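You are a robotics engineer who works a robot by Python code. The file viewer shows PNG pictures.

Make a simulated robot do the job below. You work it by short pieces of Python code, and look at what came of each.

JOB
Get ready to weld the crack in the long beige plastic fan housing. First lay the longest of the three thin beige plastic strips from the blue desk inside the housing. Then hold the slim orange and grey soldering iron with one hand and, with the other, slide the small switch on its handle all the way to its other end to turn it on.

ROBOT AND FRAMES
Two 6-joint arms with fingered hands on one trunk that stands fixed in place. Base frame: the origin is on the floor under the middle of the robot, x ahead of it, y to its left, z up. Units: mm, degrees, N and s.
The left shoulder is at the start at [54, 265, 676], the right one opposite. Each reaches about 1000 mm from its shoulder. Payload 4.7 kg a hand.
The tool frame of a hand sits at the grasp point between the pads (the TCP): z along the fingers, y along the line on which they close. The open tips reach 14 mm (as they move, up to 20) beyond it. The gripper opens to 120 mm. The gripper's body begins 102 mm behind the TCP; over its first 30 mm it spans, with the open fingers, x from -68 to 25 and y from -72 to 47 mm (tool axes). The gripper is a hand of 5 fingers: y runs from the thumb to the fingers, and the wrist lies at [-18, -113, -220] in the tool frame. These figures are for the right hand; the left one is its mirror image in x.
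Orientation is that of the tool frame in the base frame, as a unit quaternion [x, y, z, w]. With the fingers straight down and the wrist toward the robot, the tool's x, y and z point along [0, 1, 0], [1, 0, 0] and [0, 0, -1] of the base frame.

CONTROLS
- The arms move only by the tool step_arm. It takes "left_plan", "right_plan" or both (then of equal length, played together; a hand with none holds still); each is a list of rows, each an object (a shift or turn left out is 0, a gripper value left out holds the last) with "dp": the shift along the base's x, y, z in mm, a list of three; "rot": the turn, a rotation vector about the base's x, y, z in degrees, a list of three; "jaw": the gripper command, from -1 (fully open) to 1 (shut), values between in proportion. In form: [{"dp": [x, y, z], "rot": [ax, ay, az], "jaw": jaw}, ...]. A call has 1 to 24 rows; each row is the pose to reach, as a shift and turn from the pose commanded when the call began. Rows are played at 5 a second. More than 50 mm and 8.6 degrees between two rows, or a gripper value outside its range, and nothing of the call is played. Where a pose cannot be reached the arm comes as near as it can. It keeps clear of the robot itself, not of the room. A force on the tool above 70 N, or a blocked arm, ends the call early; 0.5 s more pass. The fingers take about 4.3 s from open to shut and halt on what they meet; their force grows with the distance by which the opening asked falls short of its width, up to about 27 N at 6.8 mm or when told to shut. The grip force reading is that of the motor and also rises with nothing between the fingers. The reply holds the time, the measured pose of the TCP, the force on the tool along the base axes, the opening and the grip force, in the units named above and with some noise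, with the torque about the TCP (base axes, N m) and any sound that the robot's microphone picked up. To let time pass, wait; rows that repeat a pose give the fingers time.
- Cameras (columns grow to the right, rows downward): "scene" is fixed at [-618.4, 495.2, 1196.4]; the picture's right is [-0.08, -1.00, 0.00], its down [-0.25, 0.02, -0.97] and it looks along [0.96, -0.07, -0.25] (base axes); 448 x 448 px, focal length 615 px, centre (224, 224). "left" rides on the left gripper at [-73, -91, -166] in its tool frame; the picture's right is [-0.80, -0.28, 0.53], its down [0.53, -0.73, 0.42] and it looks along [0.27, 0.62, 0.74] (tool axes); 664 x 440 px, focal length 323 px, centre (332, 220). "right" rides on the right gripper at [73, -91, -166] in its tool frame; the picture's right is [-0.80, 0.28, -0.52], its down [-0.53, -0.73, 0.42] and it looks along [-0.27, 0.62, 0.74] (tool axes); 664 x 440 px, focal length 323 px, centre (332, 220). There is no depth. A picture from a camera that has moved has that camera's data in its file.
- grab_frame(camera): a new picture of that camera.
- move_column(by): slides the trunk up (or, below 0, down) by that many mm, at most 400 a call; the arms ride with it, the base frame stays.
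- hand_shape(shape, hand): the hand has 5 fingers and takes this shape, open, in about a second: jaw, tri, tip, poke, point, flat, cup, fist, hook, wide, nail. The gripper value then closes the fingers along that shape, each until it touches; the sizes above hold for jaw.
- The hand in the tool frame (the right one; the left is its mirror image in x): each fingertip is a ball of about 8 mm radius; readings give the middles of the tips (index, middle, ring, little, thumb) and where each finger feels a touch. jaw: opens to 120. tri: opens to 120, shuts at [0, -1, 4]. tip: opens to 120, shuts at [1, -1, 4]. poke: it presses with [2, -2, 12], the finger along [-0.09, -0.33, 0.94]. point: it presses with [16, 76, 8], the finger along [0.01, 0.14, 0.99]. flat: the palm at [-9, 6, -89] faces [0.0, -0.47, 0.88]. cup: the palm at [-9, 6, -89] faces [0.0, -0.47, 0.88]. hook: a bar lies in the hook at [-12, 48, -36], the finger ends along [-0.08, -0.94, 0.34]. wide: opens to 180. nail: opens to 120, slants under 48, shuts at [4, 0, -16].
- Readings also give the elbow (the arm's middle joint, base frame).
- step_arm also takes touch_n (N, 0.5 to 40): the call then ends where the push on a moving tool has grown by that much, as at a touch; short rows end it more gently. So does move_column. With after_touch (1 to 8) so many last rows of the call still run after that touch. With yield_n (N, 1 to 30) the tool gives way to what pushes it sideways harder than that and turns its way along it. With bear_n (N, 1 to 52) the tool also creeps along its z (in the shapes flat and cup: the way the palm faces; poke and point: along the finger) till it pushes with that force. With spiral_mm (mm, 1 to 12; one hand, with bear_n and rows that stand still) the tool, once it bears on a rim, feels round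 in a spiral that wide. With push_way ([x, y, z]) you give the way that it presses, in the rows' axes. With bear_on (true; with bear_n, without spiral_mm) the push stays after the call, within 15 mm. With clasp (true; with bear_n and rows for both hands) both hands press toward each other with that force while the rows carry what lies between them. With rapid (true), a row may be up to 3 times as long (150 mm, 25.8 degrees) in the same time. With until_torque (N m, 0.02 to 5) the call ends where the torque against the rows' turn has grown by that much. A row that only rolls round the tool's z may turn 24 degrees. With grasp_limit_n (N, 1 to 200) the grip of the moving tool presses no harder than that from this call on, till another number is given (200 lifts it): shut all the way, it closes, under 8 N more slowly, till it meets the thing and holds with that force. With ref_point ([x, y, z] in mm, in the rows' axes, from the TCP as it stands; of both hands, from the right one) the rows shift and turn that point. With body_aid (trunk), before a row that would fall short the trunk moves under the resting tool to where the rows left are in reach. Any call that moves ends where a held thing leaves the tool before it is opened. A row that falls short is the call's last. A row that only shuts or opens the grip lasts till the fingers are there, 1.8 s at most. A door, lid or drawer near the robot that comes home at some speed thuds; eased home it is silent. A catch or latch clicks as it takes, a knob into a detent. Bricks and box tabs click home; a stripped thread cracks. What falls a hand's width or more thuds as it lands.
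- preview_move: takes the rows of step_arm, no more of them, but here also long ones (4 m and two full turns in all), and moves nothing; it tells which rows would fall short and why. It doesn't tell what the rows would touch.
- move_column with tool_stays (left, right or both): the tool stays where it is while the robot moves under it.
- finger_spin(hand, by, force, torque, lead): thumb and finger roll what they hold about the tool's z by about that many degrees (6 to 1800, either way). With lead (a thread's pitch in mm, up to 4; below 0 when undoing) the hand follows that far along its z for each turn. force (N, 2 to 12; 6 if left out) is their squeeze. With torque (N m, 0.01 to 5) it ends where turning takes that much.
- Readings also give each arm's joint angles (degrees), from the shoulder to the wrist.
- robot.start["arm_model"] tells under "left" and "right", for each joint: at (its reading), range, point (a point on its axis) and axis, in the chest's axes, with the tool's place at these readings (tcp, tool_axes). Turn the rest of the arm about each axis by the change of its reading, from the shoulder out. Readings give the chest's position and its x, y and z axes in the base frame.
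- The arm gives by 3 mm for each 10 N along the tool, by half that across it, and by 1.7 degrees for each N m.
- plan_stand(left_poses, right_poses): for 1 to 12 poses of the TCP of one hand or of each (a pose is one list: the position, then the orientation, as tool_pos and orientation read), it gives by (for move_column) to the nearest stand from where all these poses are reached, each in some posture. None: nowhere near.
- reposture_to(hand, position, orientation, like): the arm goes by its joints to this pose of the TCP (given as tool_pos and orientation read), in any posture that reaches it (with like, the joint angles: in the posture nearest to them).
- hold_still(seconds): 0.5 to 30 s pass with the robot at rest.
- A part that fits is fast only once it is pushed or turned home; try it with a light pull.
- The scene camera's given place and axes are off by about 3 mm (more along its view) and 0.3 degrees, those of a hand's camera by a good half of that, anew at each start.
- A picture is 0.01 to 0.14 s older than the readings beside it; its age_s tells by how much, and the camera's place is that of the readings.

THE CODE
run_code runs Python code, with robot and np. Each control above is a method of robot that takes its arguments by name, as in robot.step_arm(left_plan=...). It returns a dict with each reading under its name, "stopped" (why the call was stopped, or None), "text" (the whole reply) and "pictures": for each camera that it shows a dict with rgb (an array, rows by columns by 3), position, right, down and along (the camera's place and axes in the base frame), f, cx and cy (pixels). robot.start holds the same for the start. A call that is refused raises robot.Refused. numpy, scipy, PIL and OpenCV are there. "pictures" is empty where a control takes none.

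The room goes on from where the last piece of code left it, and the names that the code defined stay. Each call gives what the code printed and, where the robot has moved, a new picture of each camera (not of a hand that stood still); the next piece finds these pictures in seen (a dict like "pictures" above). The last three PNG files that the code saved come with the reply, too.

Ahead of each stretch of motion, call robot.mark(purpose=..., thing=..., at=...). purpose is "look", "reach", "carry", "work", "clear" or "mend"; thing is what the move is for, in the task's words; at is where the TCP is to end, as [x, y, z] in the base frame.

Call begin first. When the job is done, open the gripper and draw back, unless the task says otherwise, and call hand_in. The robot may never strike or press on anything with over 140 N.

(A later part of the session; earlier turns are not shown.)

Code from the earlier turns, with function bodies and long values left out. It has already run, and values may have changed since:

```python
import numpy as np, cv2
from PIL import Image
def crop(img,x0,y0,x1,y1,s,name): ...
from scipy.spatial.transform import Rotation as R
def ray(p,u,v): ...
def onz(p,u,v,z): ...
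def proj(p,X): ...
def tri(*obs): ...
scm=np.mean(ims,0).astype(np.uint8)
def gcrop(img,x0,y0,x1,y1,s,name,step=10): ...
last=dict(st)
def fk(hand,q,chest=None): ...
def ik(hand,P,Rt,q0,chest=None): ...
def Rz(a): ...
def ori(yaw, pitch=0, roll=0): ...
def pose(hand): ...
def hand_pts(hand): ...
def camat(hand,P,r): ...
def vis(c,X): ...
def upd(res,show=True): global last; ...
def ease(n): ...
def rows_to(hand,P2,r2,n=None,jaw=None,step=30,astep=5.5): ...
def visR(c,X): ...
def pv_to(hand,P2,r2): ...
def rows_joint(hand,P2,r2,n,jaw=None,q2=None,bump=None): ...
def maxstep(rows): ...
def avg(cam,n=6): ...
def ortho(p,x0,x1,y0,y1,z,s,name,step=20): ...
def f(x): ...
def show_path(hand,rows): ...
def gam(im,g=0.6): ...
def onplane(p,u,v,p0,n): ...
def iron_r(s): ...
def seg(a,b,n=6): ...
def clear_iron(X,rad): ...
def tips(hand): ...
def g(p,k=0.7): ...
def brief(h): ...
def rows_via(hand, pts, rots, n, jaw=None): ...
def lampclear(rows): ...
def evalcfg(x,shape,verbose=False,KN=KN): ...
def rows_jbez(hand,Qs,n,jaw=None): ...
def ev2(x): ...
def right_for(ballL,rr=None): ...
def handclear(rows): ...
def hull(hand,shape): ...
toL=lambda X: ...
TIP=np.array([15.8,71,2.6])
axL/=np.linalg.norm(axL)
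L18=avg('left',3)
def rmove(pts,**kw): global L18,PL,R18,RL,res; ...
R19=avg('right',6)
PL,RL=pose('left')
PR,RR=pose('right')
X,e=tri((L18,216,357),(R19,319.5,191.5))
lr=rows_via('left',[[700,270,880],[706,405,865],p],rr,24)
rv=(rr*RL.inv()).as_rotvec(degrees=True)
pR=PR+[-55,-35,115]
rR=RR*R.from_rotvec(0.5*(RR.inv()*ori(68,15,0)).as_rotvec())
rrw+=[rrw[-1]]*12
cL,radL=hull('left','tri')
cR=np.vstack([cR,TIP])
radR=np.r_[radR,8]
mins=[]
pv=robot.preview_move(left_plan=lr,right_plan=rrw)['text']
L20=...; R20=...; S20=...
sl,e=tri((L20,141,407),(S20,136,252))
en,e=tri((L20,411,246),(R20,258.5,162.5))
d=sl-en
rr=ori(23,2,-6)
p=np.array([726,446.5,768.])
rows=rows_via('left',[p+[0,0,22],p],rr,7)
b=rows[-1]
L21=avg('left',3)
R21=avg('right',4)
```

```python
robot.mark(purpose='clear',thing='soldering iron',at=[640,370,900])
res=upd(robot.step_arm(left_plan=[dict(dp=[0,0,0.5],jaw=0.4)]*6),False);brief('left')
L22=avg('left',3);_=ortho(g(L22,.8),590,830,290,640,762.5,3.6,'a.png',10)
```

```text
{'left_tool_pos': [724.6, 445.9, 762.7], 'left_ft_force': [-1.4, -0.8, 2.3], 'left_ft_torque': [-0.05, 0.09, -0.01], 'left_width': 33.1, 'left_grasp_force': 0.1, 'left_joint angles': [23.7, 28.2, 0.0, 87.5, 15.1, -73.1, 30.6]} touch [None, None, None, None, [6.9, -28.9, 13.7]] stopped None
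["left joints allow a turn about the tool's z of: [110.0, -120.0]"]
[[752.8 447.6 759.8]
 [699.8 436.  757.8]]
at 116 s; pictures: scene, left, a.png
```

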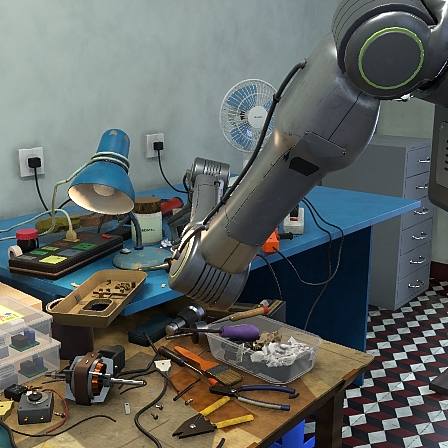

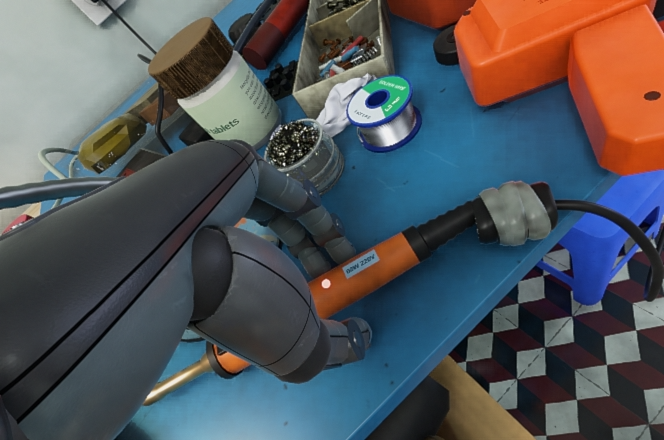

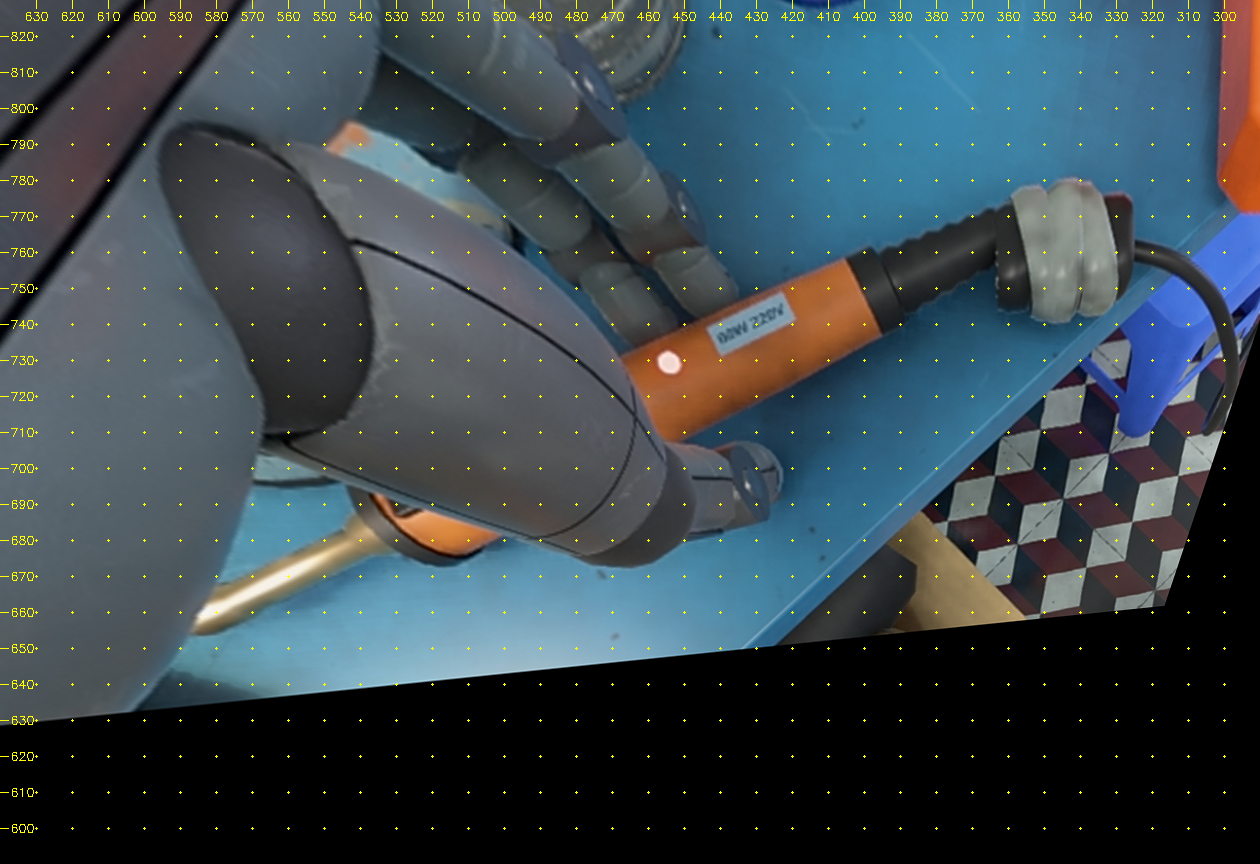

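```python
P,r=pose('left');p=np.array([640,365,890.]);rr=ori(25,0,0)
rows=rows_via('left',[P+[0,0,70],P+[0,0,120],p],rr,16);rv=(rr*r.inv()).as_rotvec(degrees=True)
for i,(x,t) in enumerate(zip(rows,ease(16))):
    x['rot']=(rv*t**2).tolist()
    if i>=2:x['jaw']=-1
print(min(lampclear(rows)))
pv=robot.preview_move(left_plan=rows)['text'];print(pv[:100])
if pv.startswith('every row'):
    res=upd(robot.step_arm(left_plan=rows),False);brief('left')
    res=upd(robot.hand_shape(shape='jaw',hand='right'),False)
    res=upd(robot.hold_still(seconds=2),False);brief('left')
    L23=avg('left',4);R23=avg('right',4);S23=avg('scene',6)
    gcrop(gam(L23['rgb'],.8),300,40,620,300,4,'a.png',20);gcrop(R23['rgb'],60,20,380,250,4,'b.png',20)
    Image.fromarray(cv2.resize(np.hstack([scm[110:448,0:330],S23['rgb'][110:448,0:330]]),None,fx=2.2,fy=2.2,interpolation=cv2.INTER_CUBIC)).save('c.png')
```

```text
103
every row is in reach
left fingertips at the last pose, as now bent (base frame): [[668.0, 368.0, 88
{'left_tool_pos': [639.9, 366.1, 886.9], 'left_ft_force': [0.4, -0.1, -0.3], 'left_ft_torque': [-0.01, -0.03, 0.0], 'left_width': 119.1, 'left_grasp_force': 0.0, 'left_joint angles': [26.9, 22.8, 0.0, 115.8, 5.2, -109.3, 32.5]} touch None stopped None
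["left joints allow a turn about the tool's z of: [120.0, -10.0]"]
[[703.6 384.9 882.1]
 [578.3 336.9 883.9]]
{'left_tool_pos': [640.2, 366.1, 887.0], 'left_ft_force': [-1.1, -0.7, -0.8], 'left_ft_torque': [-0.01, 0.01, -0.04], 'left_width': 119.1, 'left_grasp_force': 0.0, 'left_joint angles': [27.0, 22.9, 0.0, 115.7, 5.3, -109.4, 32.5]} touch None stopped None
[]
[[703.9 385.  882.1]
 [578.6 336.9 884.1]]
at 123 s; pictures: scene, left, a.png, b.png, c.png
```

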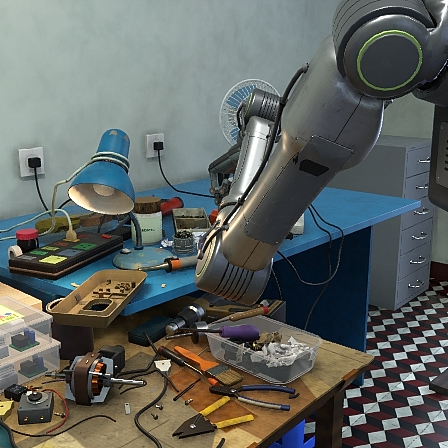

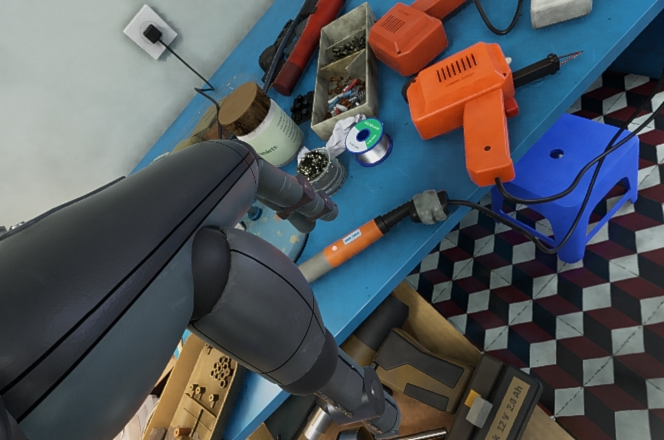

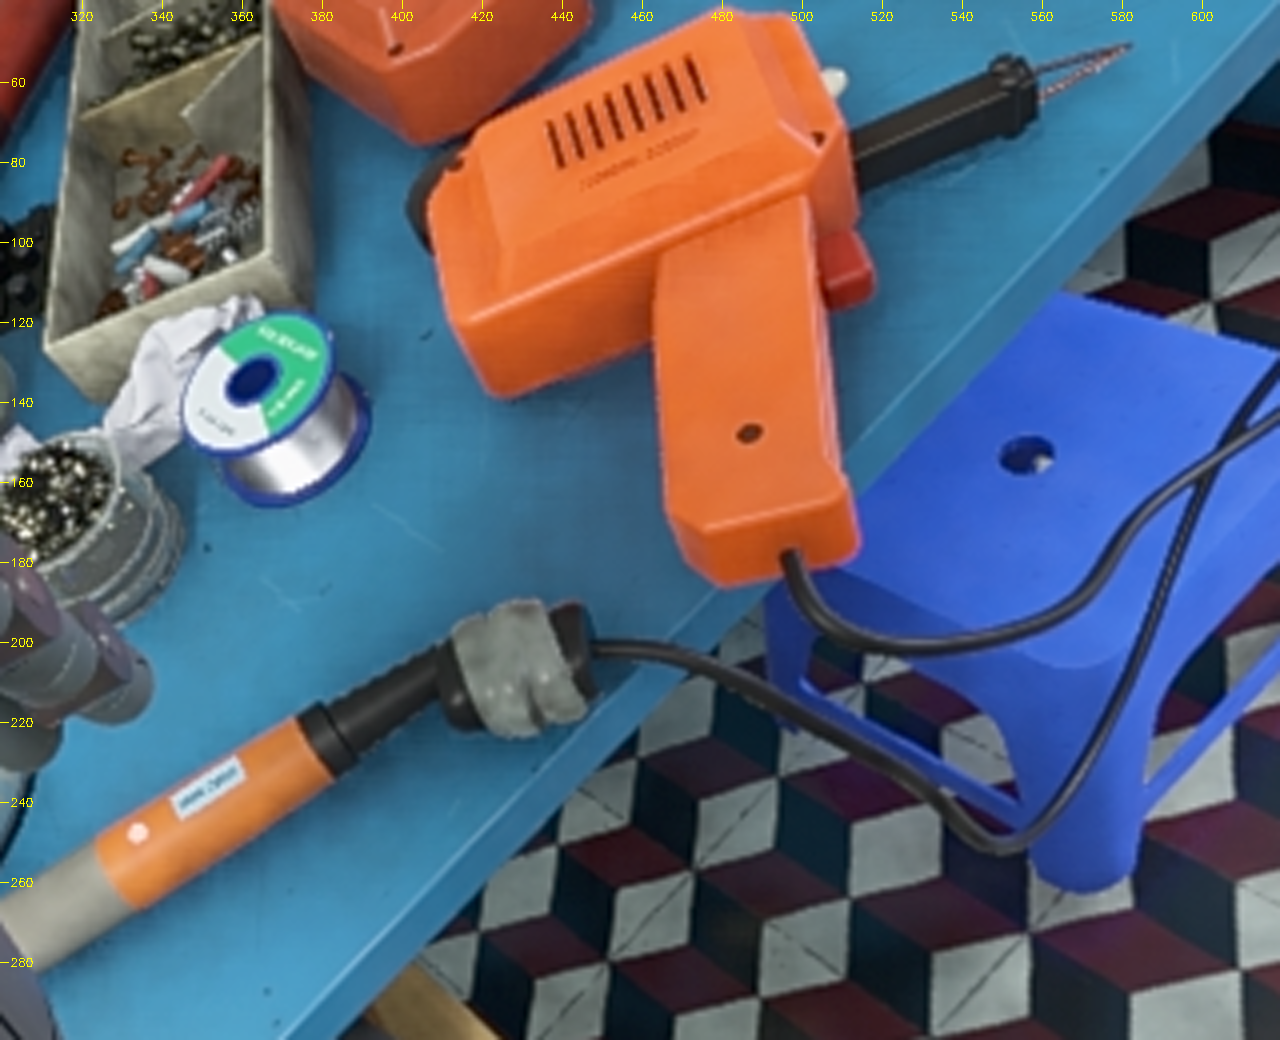

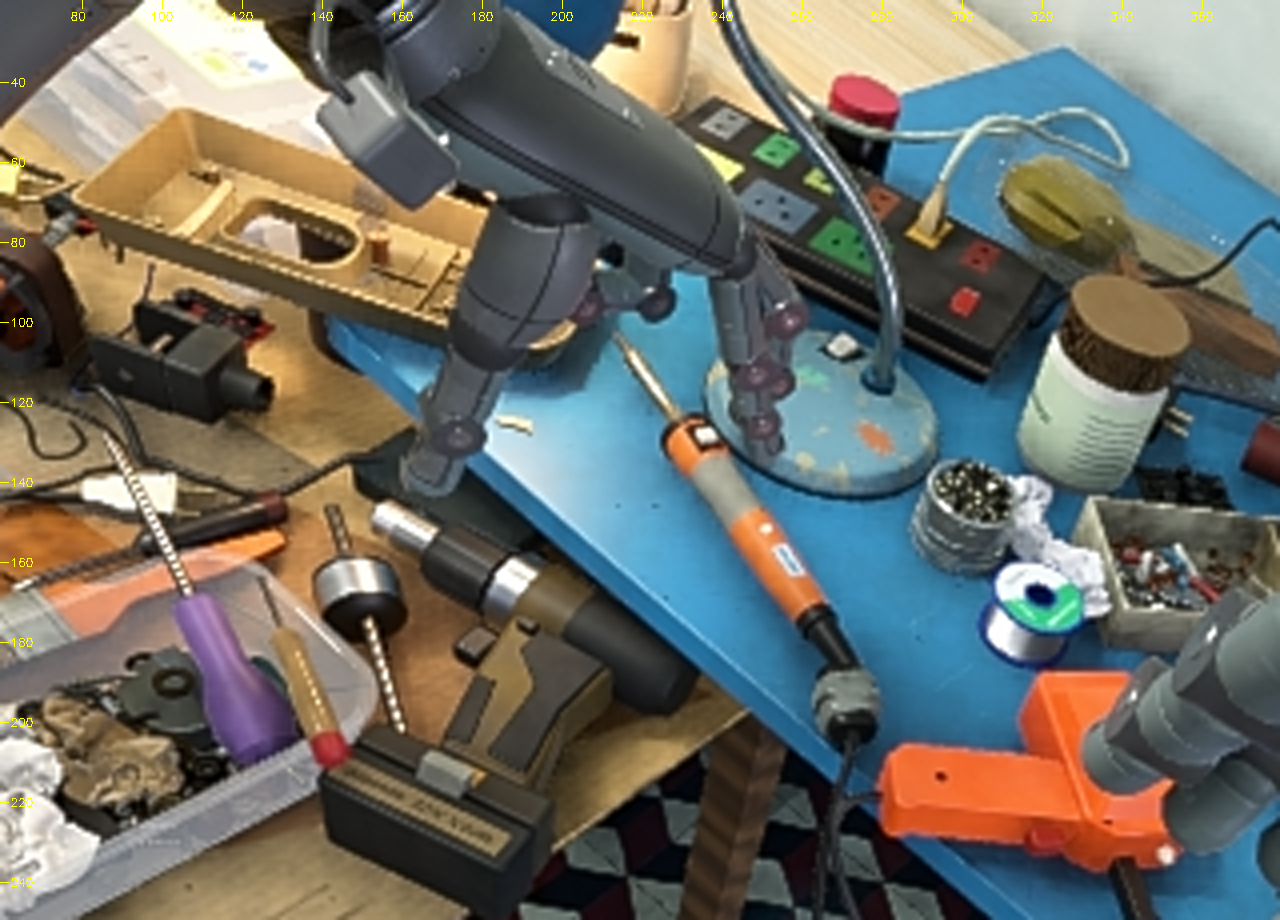

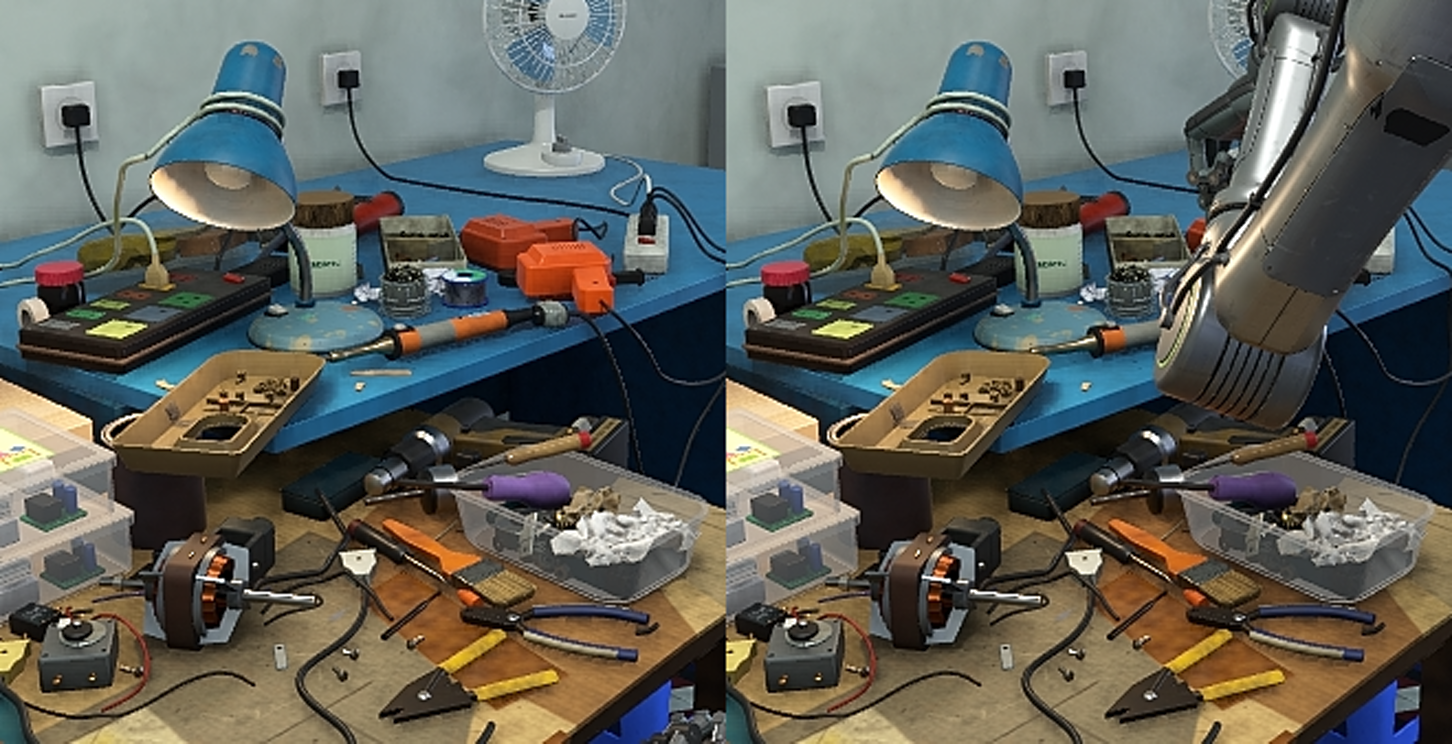

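Request:
hand_in()

```text
Handed in.
```

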